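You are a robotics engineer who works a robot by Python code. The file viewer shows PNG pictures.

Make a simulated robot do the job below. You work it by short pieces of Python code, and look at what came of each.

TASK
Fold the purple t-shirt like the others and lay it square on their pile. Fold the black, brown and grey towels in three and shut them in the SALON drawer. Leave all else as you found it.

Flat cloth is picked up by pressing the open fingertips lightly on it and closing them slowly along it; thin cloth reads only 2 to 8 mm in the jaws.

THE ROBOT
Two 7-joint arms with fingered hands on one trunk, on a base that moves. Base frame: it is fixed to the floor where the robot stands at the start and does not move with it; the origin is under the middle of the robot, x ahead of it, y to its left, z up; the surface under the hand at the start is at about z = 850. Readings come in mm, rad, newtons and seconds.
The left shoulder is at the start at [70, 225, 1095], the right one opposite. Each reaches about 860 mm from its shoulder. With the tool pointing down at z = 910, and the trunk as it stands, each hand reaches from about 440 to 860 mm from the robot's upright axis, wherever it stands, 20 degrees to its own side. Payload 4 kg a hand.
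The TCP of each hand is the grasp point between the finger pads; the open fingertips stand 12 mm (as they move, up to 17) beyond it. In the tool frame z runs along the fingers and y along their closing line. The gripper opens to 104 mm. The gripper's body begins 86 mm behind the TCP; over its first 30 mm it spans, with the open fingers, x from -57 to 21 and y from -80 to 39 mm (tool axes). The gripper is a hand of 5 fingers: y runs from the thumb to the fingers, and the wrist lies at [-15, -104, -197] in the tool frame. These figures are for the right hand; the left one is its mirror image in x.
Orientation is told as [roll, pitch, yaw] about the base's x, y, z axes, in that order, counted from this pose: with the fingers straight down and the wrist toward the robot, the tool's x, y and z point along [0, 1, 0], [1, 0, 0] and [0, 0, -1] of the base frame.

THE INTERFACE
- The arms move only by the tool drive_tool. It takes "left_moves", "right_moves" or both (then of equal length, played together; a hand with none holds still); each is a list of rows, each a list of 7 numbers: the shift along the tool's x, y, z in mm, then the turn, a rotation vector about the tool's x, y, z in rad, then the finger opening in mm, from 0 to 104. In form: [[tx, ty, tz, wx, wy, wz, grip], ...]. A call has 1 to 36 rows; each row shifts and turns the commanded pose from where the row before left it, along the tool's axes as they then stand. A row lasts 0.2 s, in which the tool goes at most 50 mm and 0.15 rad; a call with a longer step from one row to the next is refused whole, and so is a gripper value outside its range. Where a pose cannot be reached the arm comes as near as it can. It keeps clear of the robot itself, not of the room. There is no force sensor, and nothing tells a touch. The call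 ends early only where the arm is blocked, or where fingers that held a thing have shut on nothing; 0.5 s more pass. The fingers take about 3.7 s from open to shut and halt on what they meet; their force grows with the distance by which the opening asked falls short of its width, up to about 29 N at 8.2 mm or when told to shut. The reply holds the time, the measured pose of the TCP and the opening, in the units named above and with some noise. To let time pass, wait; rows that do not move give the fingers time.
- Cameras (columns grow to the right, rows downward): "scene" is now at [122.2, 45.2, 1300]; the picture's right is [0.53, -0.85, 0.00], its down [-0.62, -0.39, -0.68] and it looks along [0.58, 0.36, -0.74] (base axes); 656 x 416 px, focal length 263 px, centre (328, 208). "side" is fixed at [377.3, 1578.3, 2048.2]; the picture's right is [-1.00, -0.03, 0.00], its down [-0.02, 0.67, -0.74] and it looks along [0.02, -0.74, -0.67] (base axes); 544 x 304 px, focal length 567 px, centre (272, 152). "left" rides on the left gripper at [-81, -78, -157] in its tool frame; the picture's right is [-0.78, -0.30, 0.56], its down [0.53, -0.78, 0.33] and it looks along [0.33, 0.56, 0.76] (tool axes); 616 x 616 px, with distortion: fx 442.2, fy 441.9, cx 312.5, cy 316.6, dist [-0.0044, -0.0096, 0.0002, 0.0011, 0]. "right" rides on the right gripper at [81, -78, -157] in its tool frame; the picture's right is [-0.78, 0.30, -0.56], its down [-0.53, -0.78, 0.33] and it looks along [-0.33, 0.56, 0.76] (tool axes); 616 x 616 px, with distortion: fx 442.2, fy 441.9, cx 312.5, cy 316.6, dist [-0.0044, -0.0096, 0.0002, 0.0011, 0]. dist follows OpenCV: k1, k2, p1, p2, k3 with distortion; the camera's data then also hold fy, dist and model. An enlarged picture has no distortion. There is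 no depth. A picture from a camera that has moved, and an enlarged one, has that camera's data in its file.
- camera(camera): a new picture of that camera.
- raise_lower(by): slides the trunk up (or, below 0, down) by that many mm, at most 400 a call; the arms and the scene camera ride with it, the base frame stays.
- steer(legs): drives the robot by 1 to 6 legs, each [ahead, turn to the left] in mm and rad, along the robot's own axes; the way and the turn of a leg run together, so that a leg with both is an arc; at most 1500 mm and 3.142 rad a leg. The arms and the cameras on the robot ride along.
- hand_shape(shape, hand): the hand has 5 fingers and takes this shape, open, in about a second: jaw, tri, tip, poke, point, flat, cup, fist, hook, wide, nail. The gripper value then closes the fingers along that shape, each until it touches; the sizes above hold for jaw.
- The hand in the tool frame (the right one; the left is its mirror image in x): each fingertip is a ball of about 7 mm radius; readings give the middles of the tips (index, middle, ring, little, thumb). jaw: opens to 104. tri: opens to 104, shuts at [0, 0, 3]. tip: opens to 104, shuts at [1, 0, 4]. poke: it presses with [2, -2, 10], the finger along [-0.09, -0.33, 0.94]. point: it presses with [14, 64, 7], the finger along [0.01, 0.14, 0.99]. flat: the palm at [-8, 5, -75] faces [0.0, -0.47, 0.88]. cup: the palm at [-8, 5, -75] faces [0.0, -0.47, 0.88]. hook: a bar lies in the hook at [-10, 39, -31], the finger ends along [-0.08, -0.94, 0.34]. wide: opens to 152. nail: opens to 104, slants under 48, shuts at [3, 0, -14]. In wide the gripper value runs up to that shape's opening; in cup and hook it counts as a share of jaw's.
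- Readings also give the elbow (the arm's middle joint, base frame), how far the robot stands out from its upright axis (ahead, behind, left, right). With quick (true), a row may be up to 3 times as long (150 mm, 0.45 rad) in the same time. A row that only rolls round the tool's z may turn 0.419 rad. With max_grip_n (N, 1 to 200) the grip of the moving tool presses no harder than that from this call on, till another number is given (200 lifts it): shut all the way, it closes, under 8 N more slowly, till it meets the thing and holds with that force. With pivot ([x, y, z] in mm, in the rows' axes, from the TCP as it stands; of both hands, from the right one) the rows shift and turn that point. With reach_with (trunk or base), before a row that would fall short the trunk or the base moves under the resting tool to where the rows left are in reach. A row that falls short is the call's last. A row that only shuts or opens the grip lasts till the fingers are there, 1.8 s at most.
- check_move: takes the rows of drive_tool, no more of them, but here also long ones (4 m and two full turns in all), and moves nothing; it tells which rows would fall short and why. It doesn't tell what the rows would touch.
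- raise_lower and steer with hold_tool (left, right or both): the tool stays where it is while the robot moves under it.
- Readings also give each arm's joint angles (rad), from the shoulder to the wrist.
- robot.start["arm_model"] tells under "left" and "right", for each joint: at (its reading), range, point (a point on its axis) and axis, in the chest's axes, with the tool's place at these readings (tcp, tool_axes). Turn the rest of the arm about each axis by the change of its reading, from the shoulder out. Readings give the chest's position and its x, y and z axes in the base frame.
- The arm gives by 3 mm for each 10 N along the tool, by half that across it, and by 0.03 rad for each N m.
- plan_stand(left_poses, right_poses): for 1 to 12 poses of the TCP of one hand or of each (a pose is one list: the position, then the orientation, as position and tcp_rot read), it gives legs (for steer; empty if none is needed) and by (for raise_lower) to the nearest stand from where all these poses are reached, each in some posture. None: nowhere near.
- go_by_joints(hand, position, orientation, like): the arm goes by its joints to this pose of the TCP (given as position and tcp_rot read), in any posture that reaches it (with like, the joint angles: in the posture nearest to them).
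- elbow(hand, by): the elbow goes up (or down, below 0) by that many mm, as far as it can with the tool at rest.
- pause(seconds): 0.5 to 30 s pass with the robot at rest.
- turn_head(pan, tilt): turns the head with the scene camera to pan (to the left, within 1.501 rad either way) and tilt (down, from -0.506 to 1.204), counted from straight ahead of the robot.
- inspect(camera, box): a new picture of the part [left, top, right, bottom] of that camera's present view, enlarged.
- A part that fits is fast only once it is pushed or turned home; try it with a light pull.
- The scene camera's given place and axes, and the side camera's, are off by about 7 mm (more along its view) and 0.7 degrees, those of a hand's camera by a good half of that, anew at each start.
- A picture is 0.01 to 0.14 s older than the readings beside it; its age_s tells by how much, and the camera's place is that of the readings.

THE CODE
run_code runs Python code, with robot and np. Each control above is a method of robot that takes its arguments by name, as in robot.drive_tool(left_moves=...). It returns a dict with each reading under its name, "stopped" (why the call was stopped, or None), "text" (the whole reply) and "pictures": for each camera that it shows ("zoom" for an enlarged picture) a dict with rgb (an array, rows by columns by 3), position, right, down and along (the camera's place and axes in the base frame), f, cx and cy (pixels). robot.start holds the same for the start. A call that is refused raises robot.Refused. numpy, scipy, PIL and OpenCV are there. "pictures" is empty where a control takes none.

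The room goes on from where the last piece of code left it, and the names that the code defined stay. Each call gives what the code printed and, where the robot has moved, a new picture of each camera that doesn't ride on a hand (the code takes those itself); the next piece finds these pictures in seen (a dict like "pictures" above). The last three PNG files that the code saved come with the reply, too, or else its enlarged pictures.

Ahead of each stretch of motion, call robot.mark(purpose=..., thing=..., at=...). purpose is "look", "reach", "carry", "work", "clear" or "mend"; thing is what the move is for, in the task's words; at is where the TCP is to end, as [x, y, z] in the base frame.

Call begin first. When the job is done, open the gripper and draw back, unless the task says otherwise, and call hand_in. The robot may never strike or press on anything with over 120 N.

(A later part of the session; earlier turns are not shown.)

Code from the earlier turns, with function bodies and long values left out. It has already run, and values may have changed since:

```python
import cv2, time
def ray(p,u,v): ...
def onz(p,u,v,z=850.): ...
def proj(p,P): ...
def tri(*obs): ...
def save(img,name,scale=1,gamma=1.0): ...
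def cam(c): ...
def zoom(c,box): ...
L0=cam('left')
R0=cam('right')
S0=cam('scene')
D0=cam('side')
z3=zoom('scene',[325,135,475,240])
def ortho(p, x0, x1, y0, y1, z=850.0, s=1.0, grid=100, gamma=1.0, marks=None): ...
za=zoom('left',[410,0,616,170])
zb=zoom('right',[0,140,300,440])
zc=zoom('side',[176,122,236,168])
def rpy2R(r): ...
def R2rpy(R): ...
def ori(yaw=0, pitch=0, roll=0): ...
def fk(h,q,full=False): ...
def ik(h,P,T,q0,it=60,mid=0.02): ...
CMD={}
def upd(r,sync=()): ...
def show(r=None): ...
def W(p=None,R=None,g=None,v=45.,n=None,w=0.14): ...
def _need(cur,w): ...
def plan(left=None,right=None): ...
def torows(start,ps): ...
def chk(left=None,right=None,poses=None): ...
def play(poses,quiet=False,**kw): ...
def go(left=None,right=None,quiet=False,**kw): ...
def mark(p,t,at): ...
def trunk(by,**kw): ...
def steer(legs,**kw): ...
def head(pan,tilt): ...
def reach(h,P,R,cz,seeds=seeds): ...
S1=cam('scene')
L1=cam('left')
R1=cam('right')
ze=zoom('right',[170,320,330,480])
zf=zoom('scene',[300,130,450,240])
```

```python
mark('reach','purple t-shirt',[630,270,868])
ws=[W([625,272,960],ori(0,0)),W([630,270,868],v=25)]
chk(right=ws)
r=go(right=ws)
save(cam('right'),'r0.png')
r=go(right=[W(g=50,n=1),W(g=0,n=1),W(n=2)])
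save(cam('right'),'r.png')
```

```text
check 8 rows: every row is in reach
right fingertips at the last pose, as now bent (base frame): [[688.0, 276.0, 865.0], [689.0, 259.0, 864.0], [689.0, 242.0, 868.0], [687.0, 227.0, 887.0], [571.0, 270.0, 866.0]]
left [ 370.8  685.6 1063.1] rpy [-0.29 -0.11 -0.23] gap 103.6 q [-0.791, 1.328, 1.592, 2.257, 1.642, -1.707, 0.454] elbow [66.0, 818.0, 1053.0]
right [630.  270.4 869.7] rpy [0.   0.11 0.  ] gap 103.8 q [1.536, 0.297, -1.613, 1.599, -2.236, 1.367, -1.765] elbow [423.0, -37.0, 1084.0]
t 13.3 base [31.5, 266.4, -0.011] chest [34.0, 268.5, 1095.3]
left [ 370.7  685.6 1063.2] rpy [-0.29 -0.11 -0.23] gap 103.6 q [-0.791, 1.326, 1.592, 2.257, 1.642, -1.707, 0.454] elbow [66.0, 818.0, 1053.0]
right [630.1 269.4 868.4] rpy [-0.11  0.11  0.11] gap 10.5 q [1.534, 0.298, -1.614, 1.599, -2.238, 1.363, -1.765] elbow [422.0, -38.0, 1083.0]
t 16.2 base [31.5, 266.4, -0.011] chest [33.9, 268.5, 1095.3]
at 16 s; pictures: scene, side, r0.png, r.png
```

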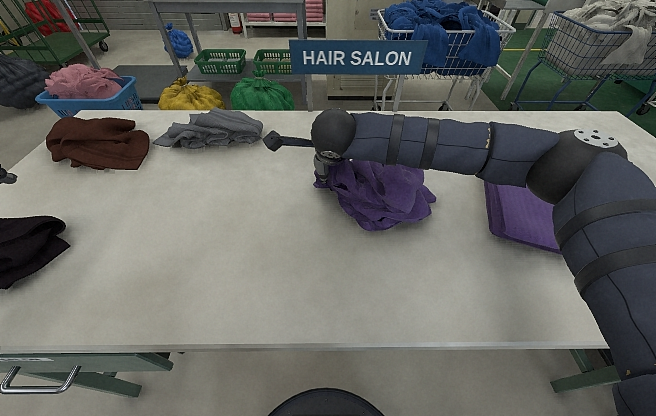

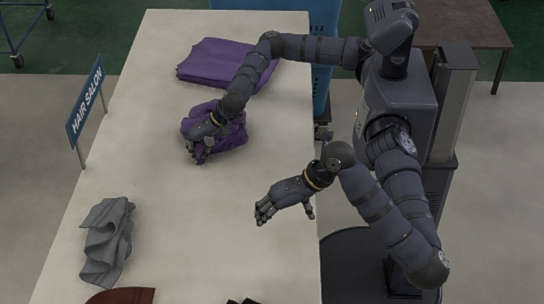

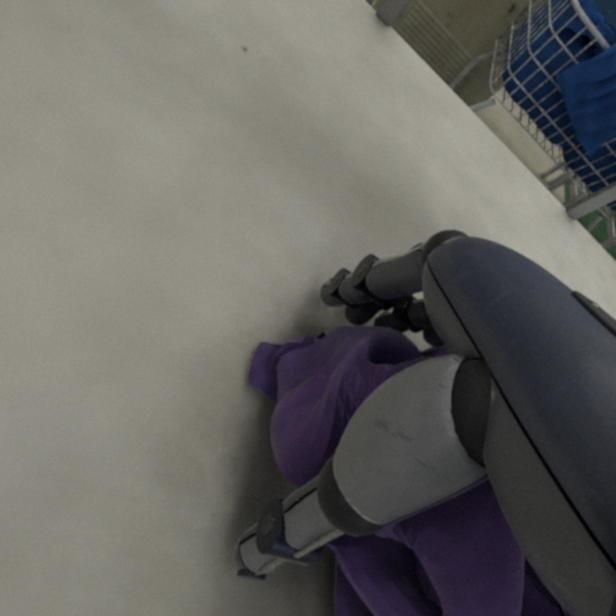

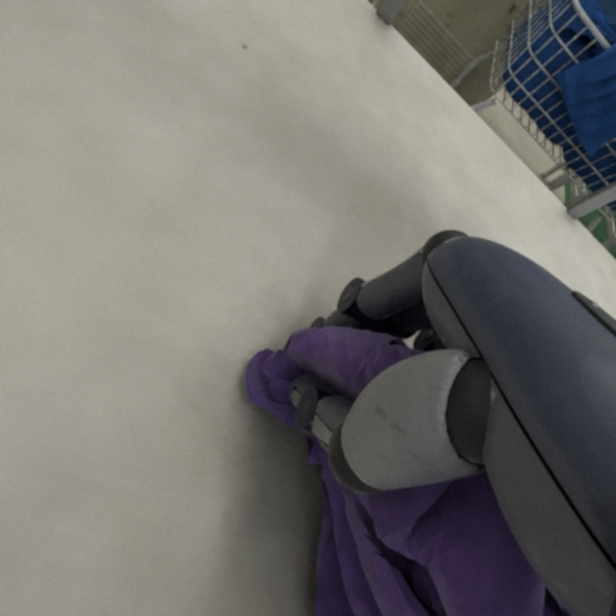

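```python
mark('work','purple t-shirt',[620,230,1640])
t0=time.time()
r=trunk(340)
ws=[W([620,230,1400],ori(15,10)),W([620,230,1640],ori(35,35))]
chk(right=ws)
print(time.time()-t0)
```

```text
left [ 371.5  685.9 1402.9] rpy [-0.29 -0.11 -0.23] gap 103.6 q [-0.787, 1.328, 1.588, 2.255, 1.641, -1.707, 0.454] elbow [66.1, 818.0, 1393.0]
right [ 629.8  270.1 1206.9] rpy [0.   0.23 0.11] gap 8.8 q [1.524, 0.298, -1.602, 1.6, -2.246, 1.37, -1.768] elbow [422.0, -38.0, 1419.0]
t 20.9 base [31.5, 266.4, -0.011] chest [34.4, 268.6, 1435.1]
check 11 rows: every row is in reach
right fingertips at the last pose, as now bent (base frame): [[631.0, 240.0, 1646.0], [634.0, 228.0, 1645.0], [640.0, 211.0, 1645.0], [643.0, 195.0, 1656.0], [617.0, 232.0, 1644.0]]
38.61433815956116
at 21 s; pictures: scene, side
```

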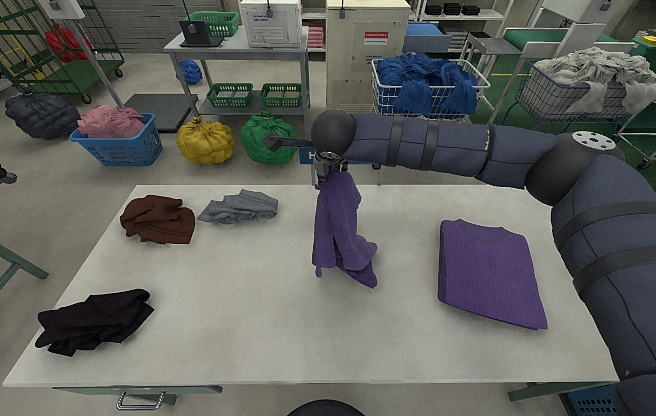

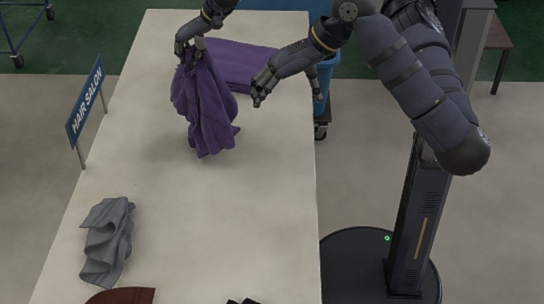

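```python
t0=time.time()
r=go(right=[W([620,240,1400],ori(15,10)),W([620,230,1560],ori(30,28))])
print(time.time()-t0)
za=zoom('side',[90,0,300,170]); 
save(cam('left'),'l.png')
```

```text
left [ 371.   685.5 1403.6] rpy [-0.29 -0.11 -0.23] gap 103.6 q [-0.785, 1.328, 1.588, 2.255, 1.642, -1.709, 0.454] elbow [66.1, 818.0, 1393.0]
right [ 618.3  229.5 1561.4] rpy [ -0.29 -28.07  29.91] gap 8.1 q [1.909, 0.593, -1.211, 1.717, -1.908, 1.164, -2.428] elbow [366.0, -128.0, 1536.0]
t 24.3 base [31.5, 266.4, -0.011] chest [33.9, 268.2, 1435.1]
22.1887788772583
at 24 s; pictures: scene, side, l.png
```

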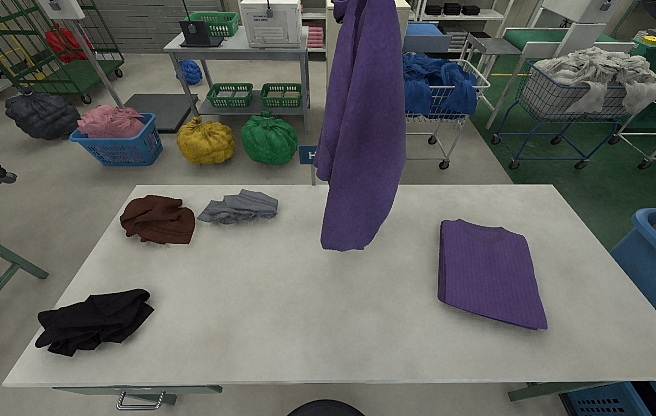

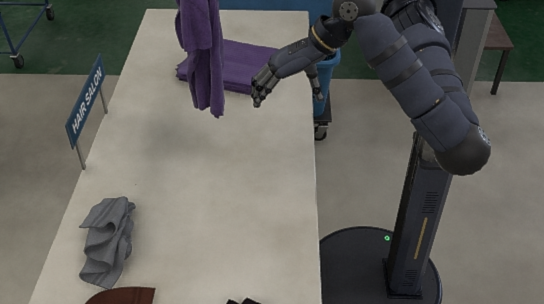

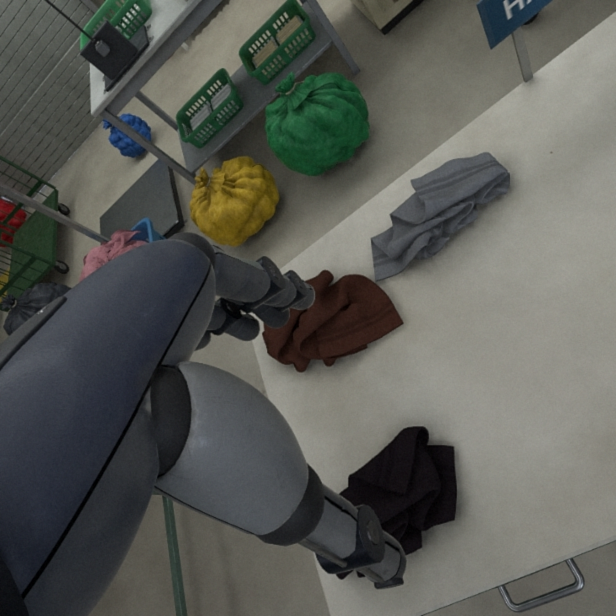

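```python
za=zoom('side',[130,0,270,130]); zb=zoom('scene',[260,0,460,260]); Rr=cam('right')
save(za,'a.png',2,0.6); save(zb,'b.png',2,0.6); save(Rr,'c.png',1.5,0.6)
S=cam('scene'); D=cam('side')
print(tri((S,325,249),(D,218,117)))
```

```text
(array([ 569.36,  271.26, 1010.04]), [2.3, 2.3])
at 28 s; pictures: a.png, b.png, c.png
```

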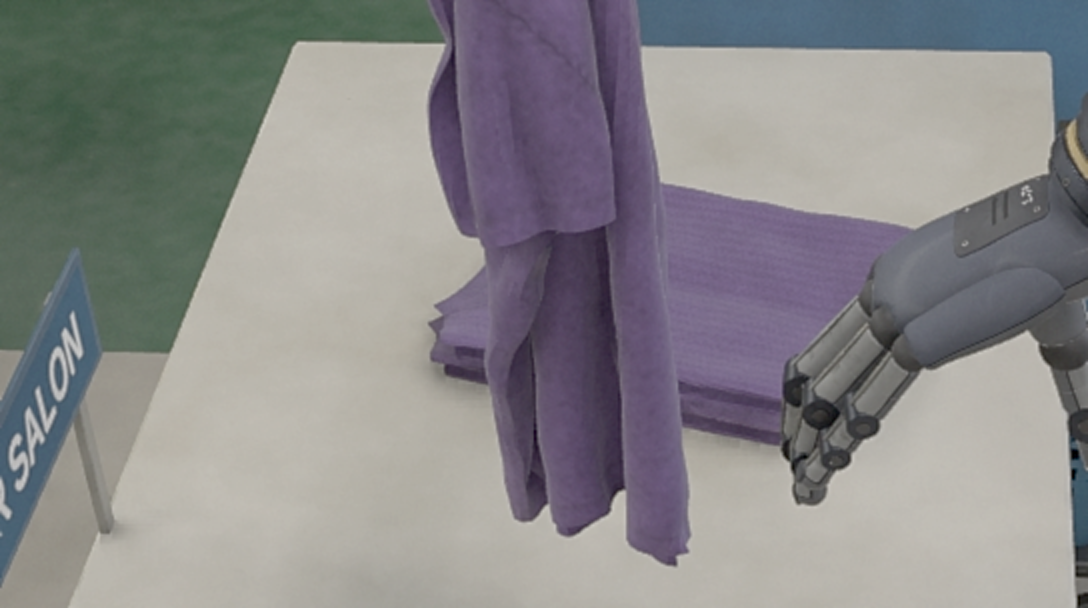

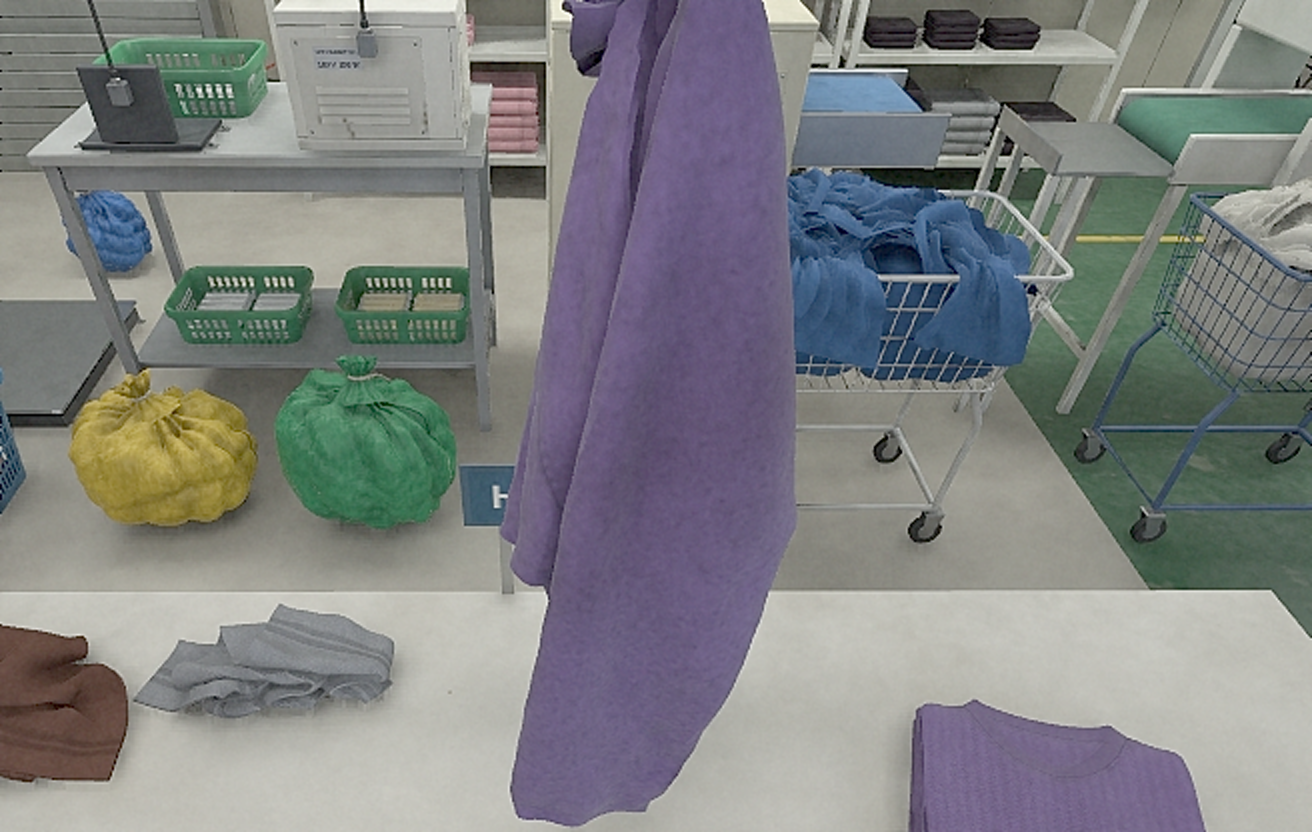

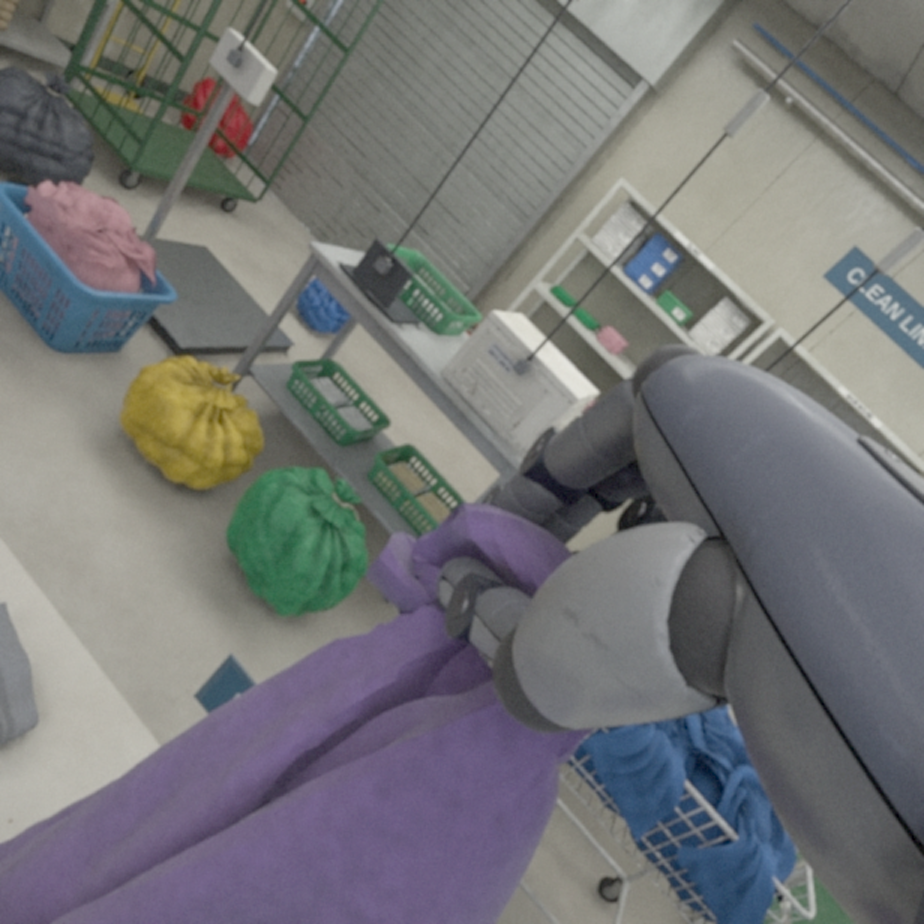

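```python
mark('look','purple t-shirt',CMD['right'][0])
r=head(0,0.55)
zb=zoom('scene',[270,50,430,200]); zc=zoom('scene',[270,190,430,340])
save(zb,'a.png',1.5,0.6); save(zc,'b.png',1.5,0.6)
za=zoom('side',[165,0,235,65]); save(za,'c.png',2,0.6)
```

```text
at 30 s; pictures: scene, side, a.png, b.png, c.png
```

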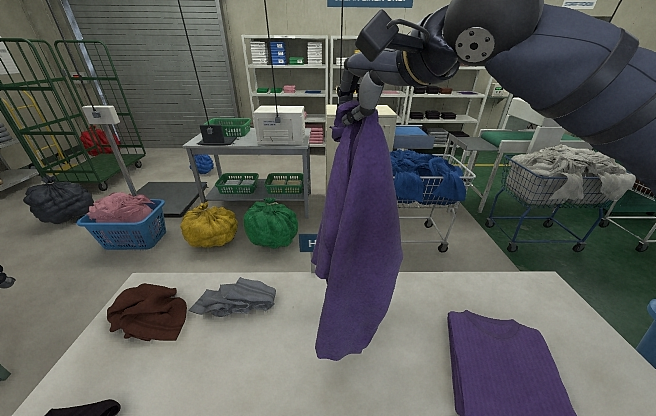

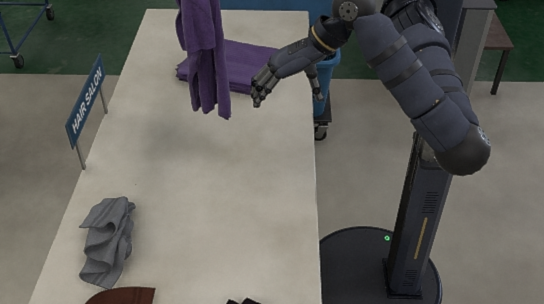

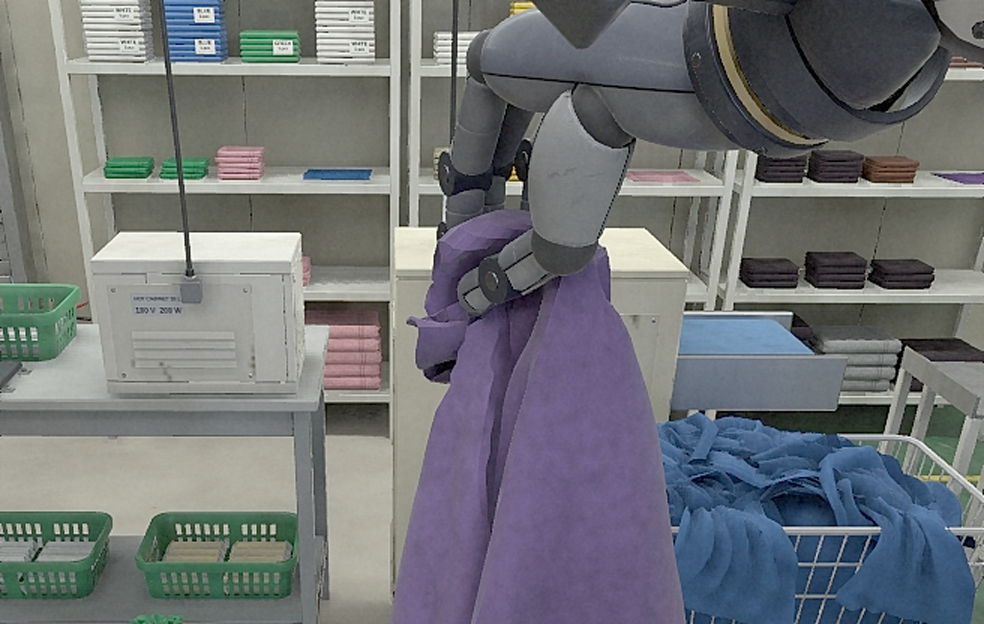

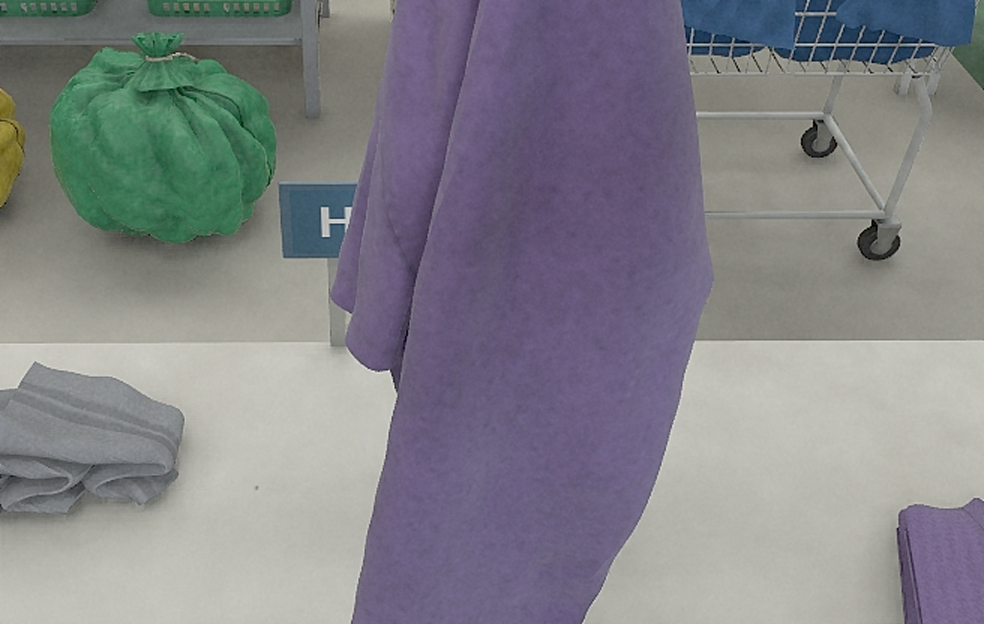

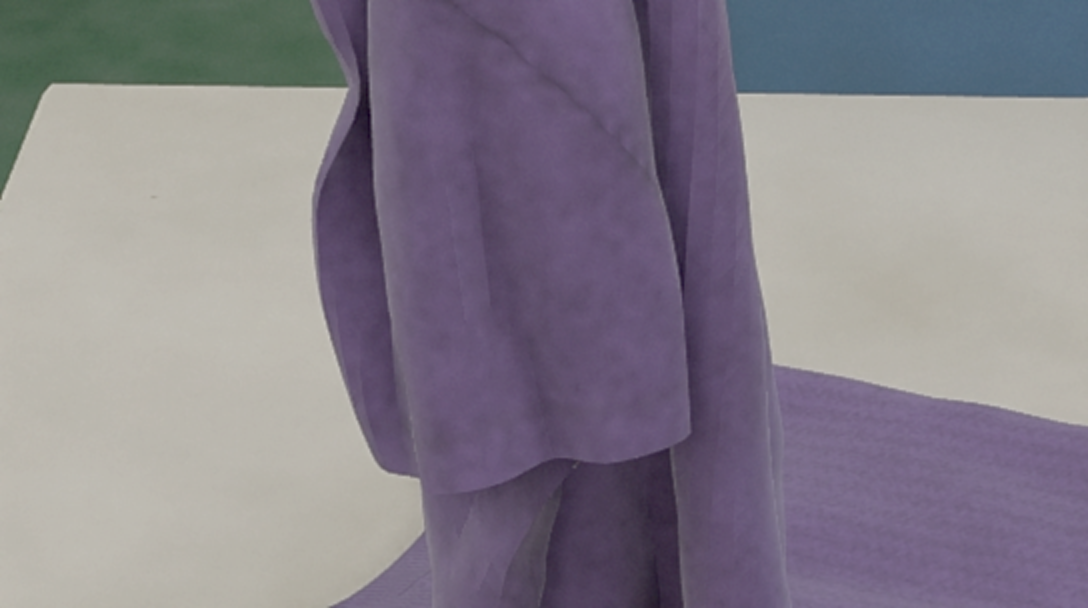

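```python
mark('reach','purple t-shirt sleeve',[560,520,1230])
lw=[W([560,520,1230],ori(-75,45))]; rw=[W([620,230,1450],ori(30,20))]
chk(lw,rw)
r=go(lw,rw)
robot.pause(seconds=1.0)
Lc=cam('left'); save(Lc,'a.png',1.5,0.6)
za=zoom('side',[120,0,290,170]); save(za,'b.png',2,0.6)
```

```text
check 11 rows: every row is in reach
left fingertips at the last pose, as now bent (base frame): [[565.0, 476.0, 1269.0], [582.0, 479.0, 1270.0], [598.0, 485.0, 1273.0], [608.0, 504.0, 1284.0], [549.0, 558.0, 1187.0]]
right fingertips at the last pose, as now bent (base frame): [[633.0, 240.0, 1452.0], [635.0, 227.0, 1451.0], [638.0, 209.0, 1453.0], [643.0, 194.0, 1465.0], [619.0, 233.0, 1455.0]]
left [ 560.3  518.9 1230.5] rpy [ -0.17 -45.09 -75.  ] gap 103.6 q [0.403, 0.808, -0.134, 1.496, 2.18, -1.312, -1.265] elbow [216.0, 729.0, 1231.0]
right [ 619.4  229.9 1450.4] rpy [ -0.29 -20.28  29.91] gap 7.9 q [1.768, 0.625, -1.3, 1.822, -1.979, 1.141, -2.372] elbow [373.0, -137.0, 1495.0]
t 33.9 base [31.5, 266.4, -0.011] chest [33.9, 268.5, 1434.6]
at 35 s; pictures: scene, side, a.png, b.png
```

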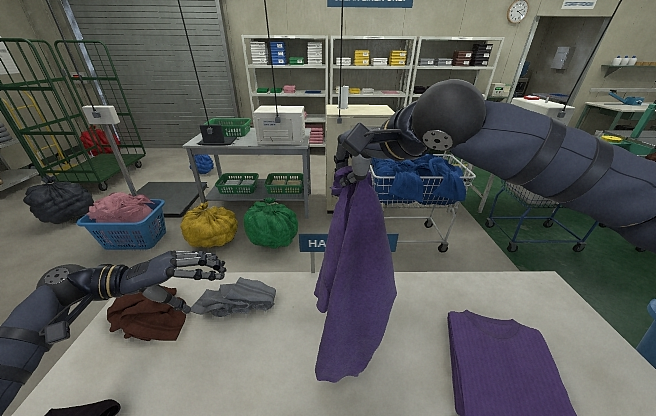

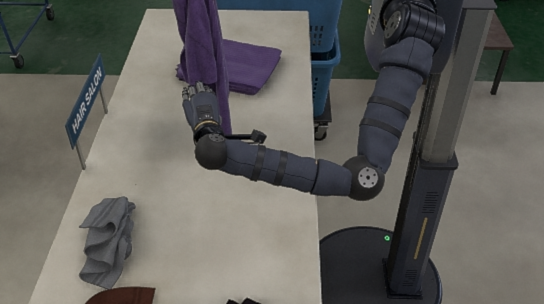

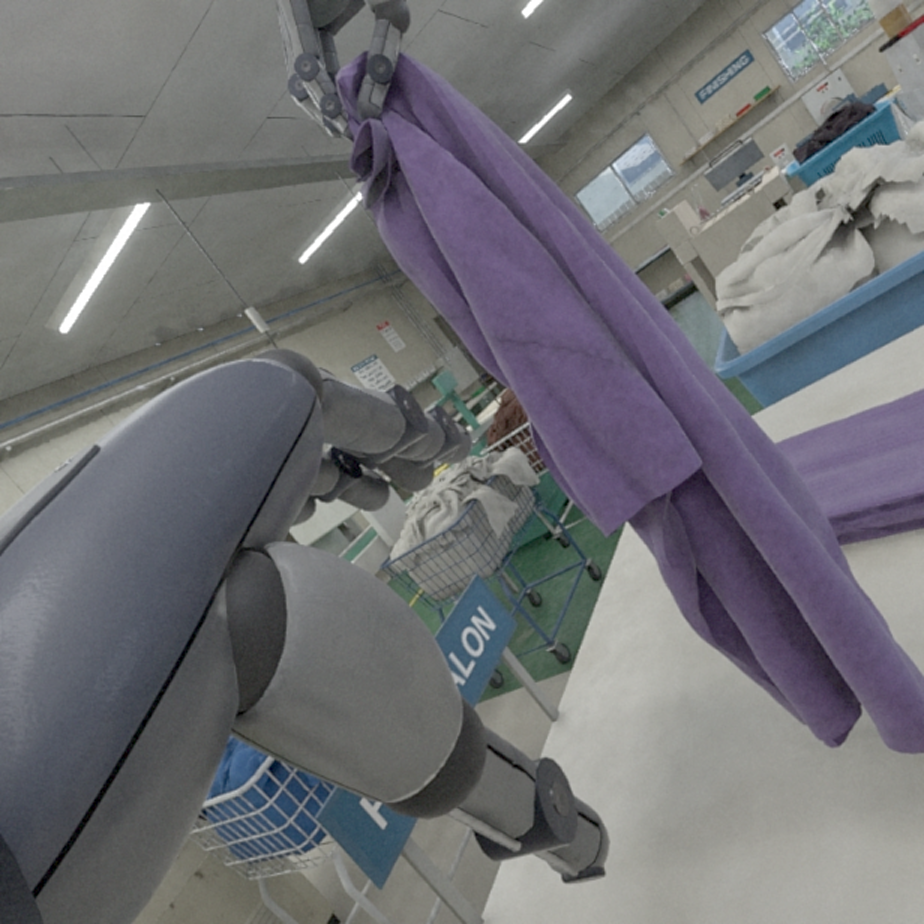

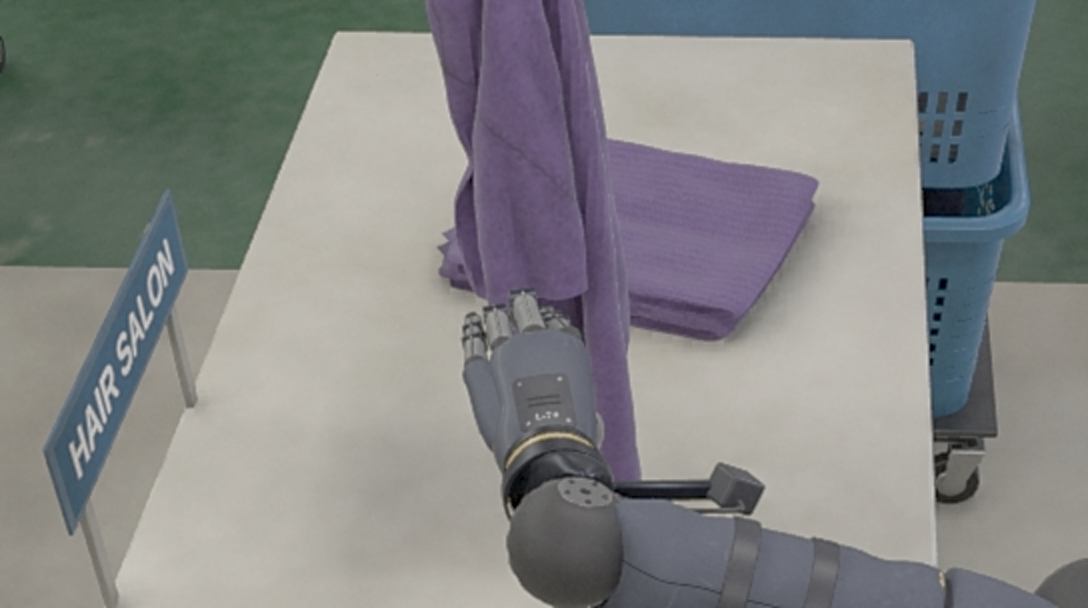

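```python
def upright(p,scale=1.5,gamma=0.6):
    # rotate a picture so that world up is up
    up=np.array([0,0,1.]); ang=np.degrees(np.arctan2(up@np.array(p['right']),-(up@np.array(p['down']))))
    a=(255*(p['rgb']/255.)**gamma).astype(np.uint8); h,w=a.shape[:2]
    M=cv2.getRotationMatrix2D((w/2,h/2),ang,scale); M[:,2]+=[w*(scale-1)/2,h*(scale-1)/2]
    return cv2.warpAffine(a,M,(int(w*scale),int(h*scale)),flags=cv2.INTER_CUBIC)
za=zoom('left',[190,20,370,200]); zb=zoom('left',[290,190,500,400]); zc=zoom('left',[410,310,616,516])
save(za,'a.png',1.5,0.6); save(zb,'b.png',1.5,0.6); save(zc,'c.png',1.5,0.6)
```

```text
at 35 s; pictures: a.png, b.png, c.png
```

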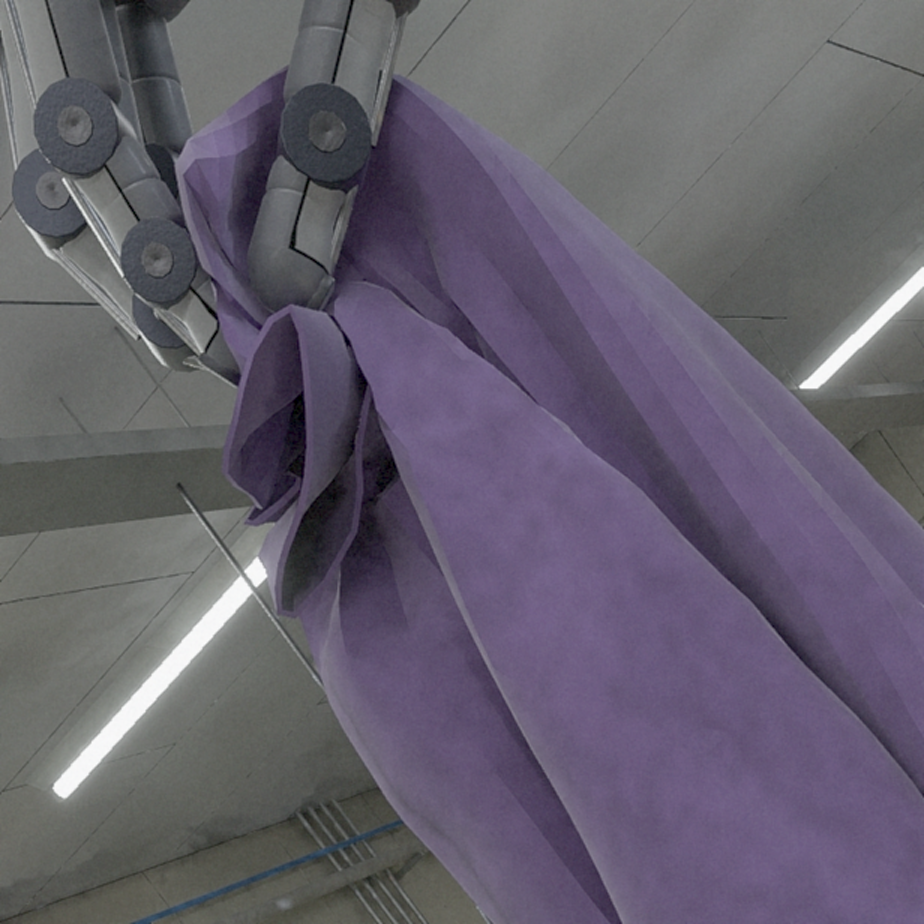

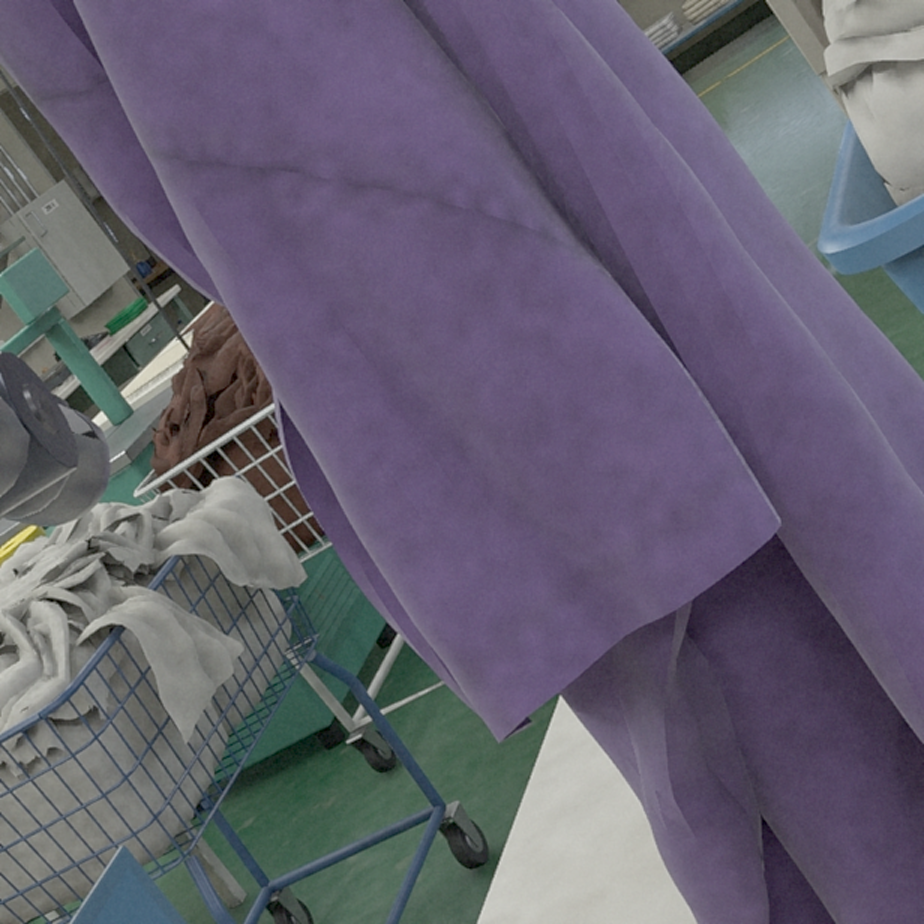

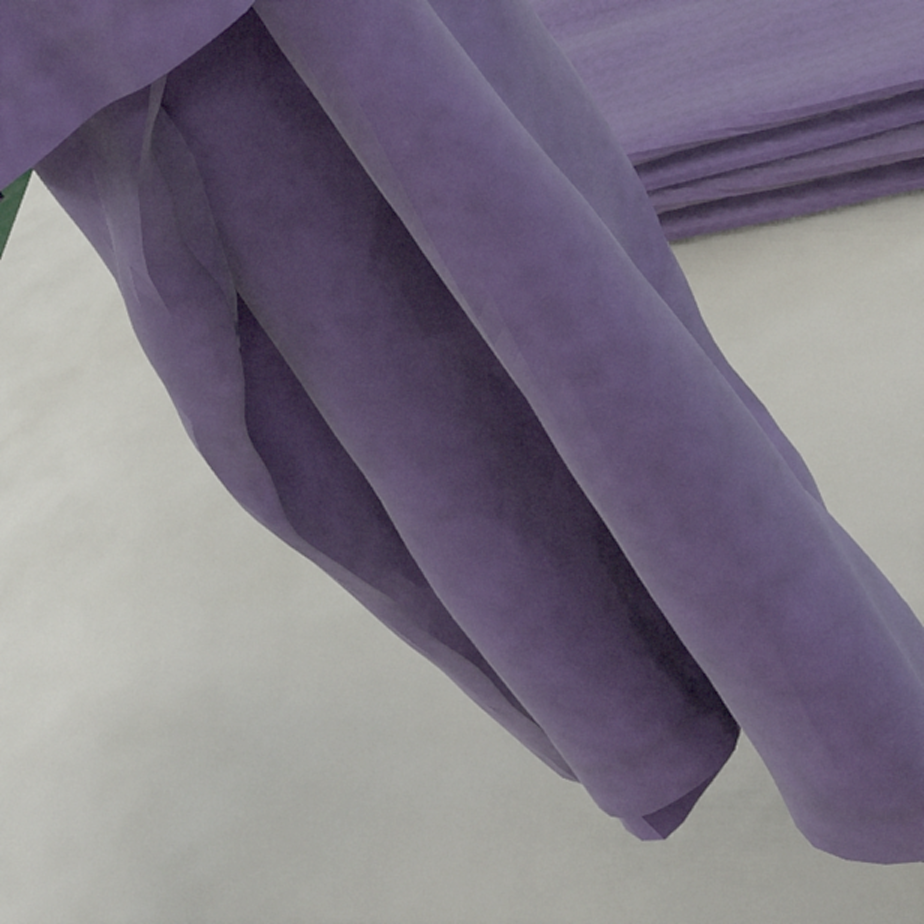

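```python
mark('work','purple t-shirt',[340,220,885])
rw=[W([840,210,1450],ori(-15,35),v=28)]
r=chk(right=rw+[W([600,215,1170],ori(-15,20)),W([340,220,885],ori(-15,0))])
r=go(right=rw)
robot.pause(seconds=1.0)
Lc=cam('left'); save(Lc,'a.png',1.5,0.6)
za=zoom('side',[60,0,260,170]); save(za,'b.png',2,0.6)
zb=zoom('scene',[270,120,430,360]); save(zb,'c.png',1.5,0.6)
```

```text
check 26 rows: every row is in reach
right fingertips at the last pose, as now bent (base frame): [[357.0, 216.0, 880.0], [349.0, 206.0, 881.0], [340.0, 191.0, 885.0], [337.0, 176.0, 897.0], [344.0, 222.0, 887.0]]
left [ 560.6  518.7 1230.3] rpy [ -0.17 -45.09 -75.  ] gap 103.6 q [0.401, 0.808, -0.134, 1.494, 2.18, -1.312, -1.267] elbow [216.0, 728.0, 1232.0]
right [ 839.3  209.1 1451.2] rpy [ -0.23 -35.41 -14.78] gap 7.9 q [1.78, 0.091, -1.564, 0.935, -2.59, 1.185, -1.869] elbow [425.0, 30.0, 1504.0]
t 37.3 base [31.5, 266.4, -0.011] chest [34.1, 268.1, 1435.5]
at 40 s; pictures: scene, side, a.png, b.png, c.png
```

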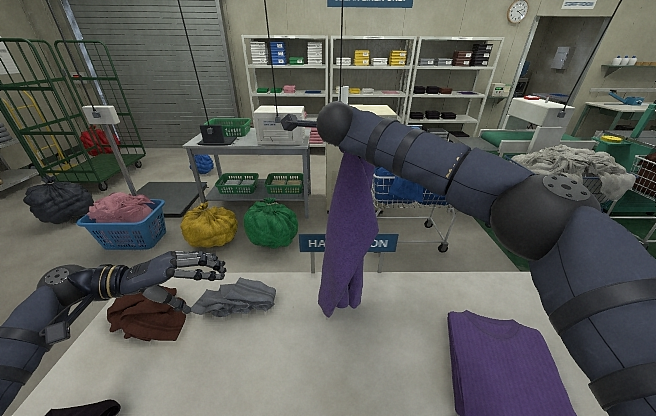

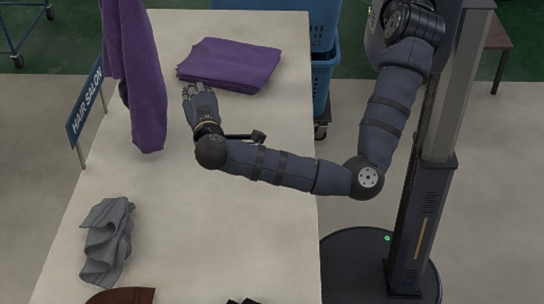

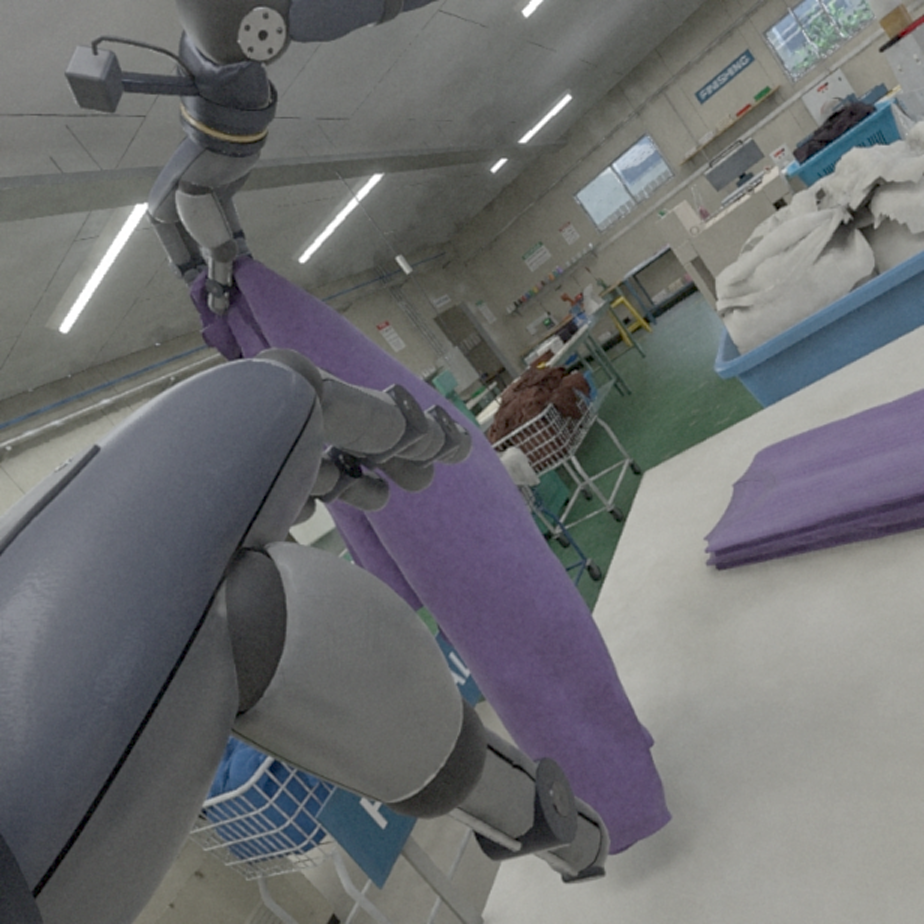

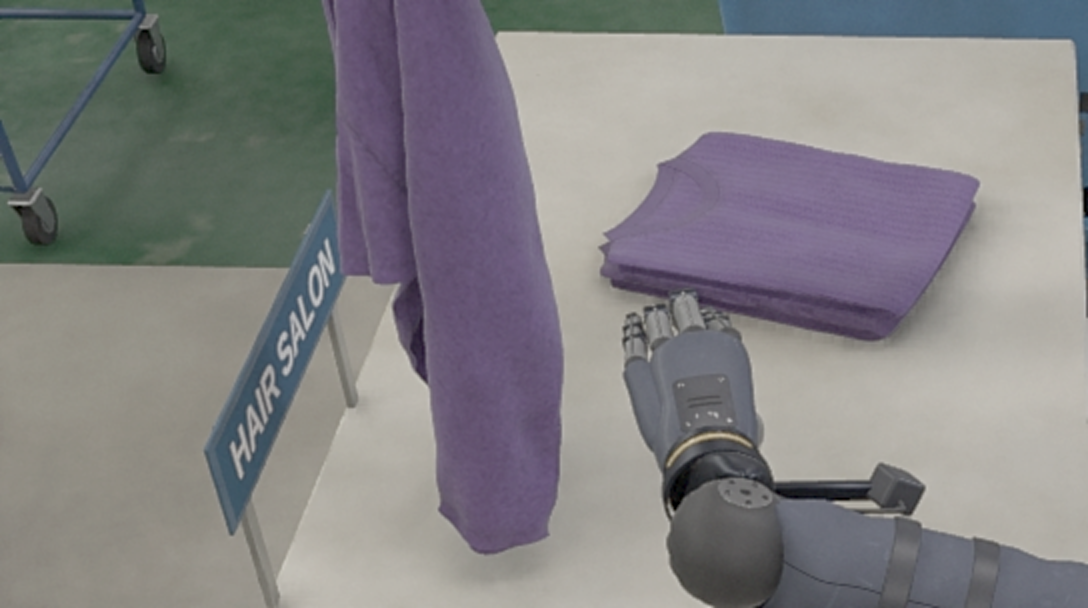

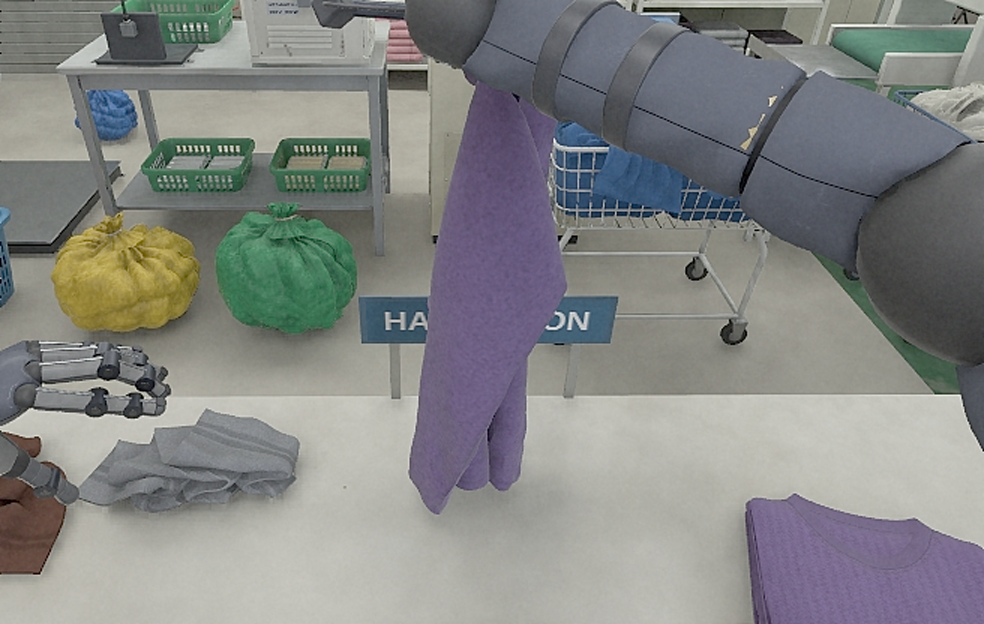

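```python
rw=[W([840,210,1400],ori(-15,33),v=30),W([600,215,1160],ori(-15,20),v=35),W([350,220,905],ori(-15,0),v=35)]
r=go(right=rw)
r=head(0,1.0)
Lc=cam('left'); save(Lc,'a.png',1.5,0.6)
za=zoom('side',[90,60,330,200]); save(za,'b.png',2,0.6)
save(cam('right'),'c.png',1.5,0.6)
```

```text
left [ 560.5  519.  1230.7] rpy [ -0.11 -45.09 -75.  ] gap 103.6 q [0.401, 0.808, -0.134, 1.494, 2.18, -1.312, -1.269] elbow [216.0, 728.0, 1232.0]
right [351.7 220.3 904.9] rpy [  0.    -0.23 -14.9 ] gap 7.6 q [1.03, 0.18, -2.295, 1.878, -2.862, 1.599, -0.663] elbow [376.0, -4.0, 1256.0]
t 47.7 base [31.5, 266.4, -0.011] chest [34.0, 268.5, 1435.9]
at 49 s; pictures: scene, side, a.png, b.png, c.png
```

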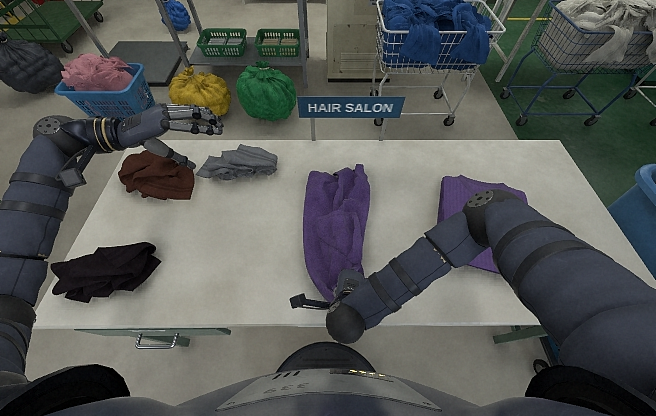

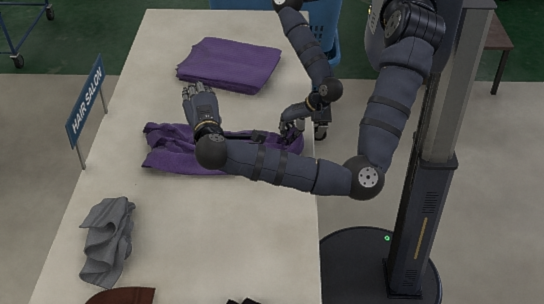

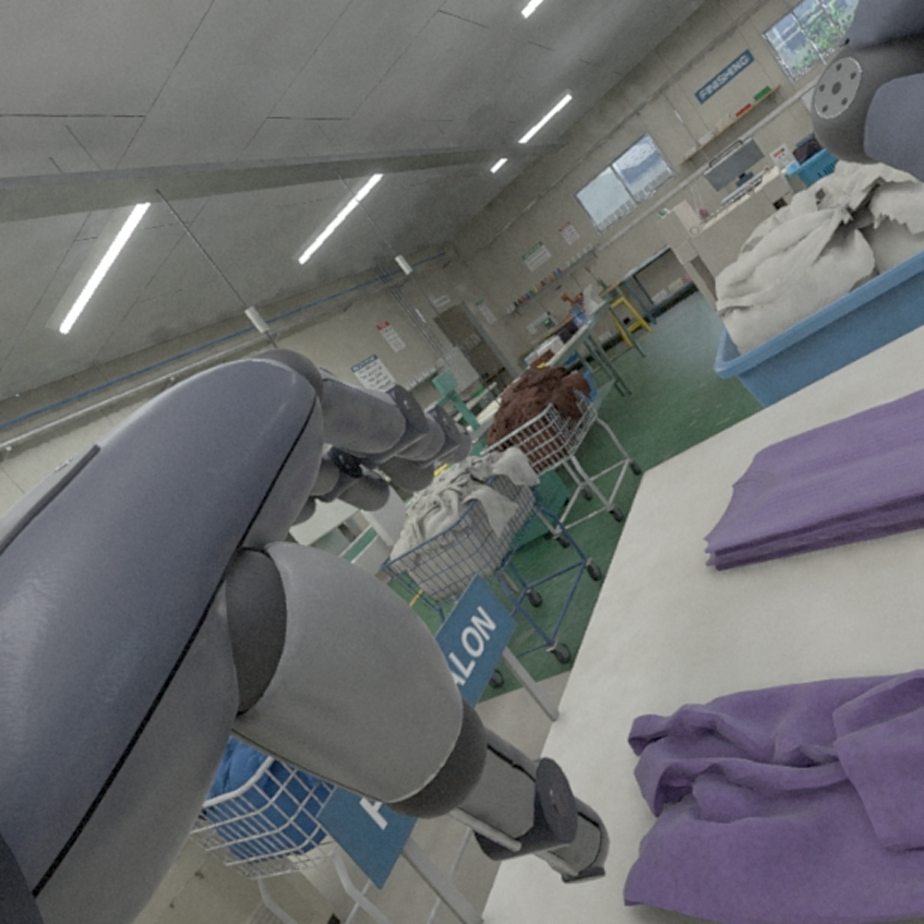

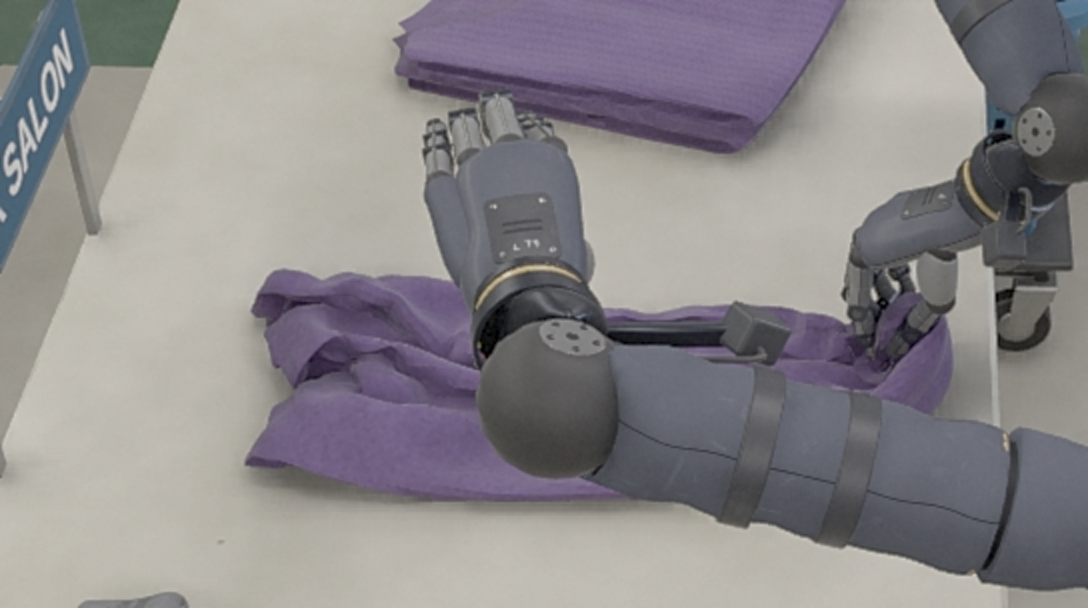

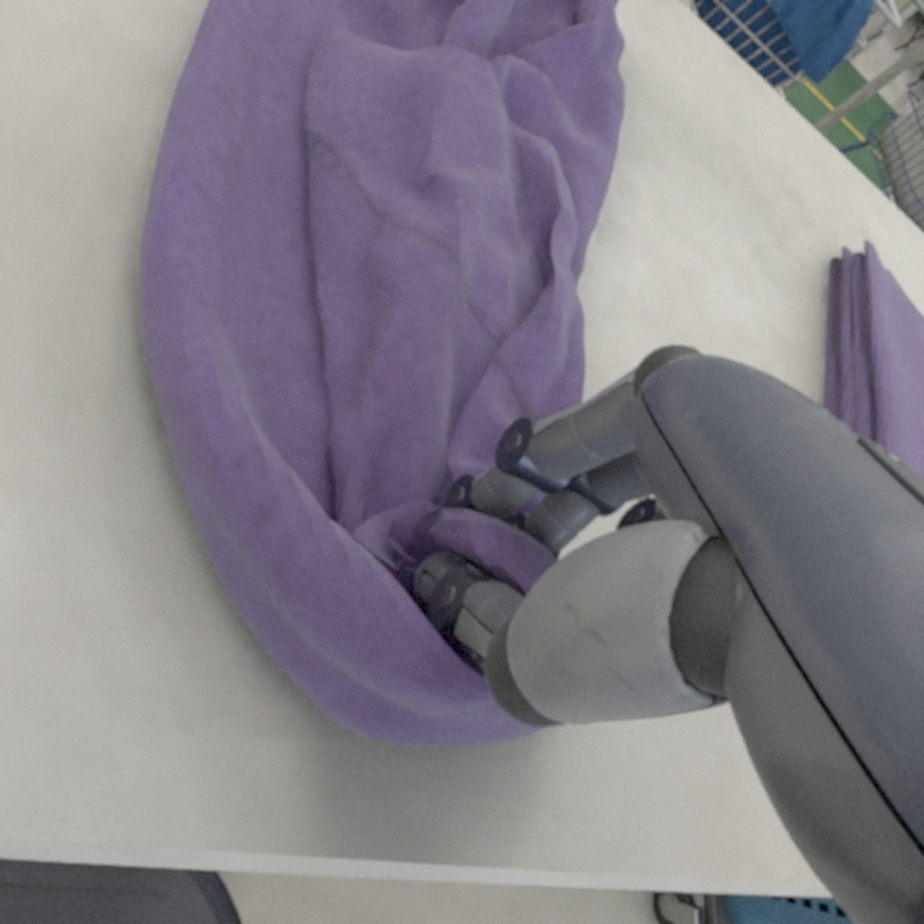

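```python
mark('clear','purple t-shirt',[480,20,1060])
r=go(right=[W(g=40,n=1)],quiet=True)
lw=[W([545,500,1190],ori(-65,35)),W([500,440,1060],ori(-40,0),g=60)]
rw=[W([352,220,990],ori(-10,0),g=50,v=30),W([480,20,1060],ori(40,0),g=60)]
r=go(lw,rw)
Lc=cam('left'); Rc=cam('right'); Sc=cam('scene')
zs=zoom('scene',[260,150,420,320]); save(zs,'a.png',1.8,0.6)
save(Lc,'b.png',1.5,0.6); save(Rc,'c.png',1.5,0.6)
```

```text
left [ 525.9  473.5 1134.9] rpy [ -2.18 -20.11 -53.63] gap 84.3 q [0.239, 0.983, -0.386, 1.943, 1.522, -0.808, -0.581] elbow [171.0, 762.0, 1258.0]
right [ 389.1  164.3 1010.7] rpy [-0.4   0.29  3.78] gap 53.5 q [1.566, 0.278, -2.562, 2.255, -2.862, 1.323, -0.695] elbow [422.0, -40.0, 1420.0]
t 52.3 base [31.5, 266.4, -0.011] chest [33.9, 268.5, 1437.7]
at 52 s; pictures: scene, side, a.png, b.png, c.png
```

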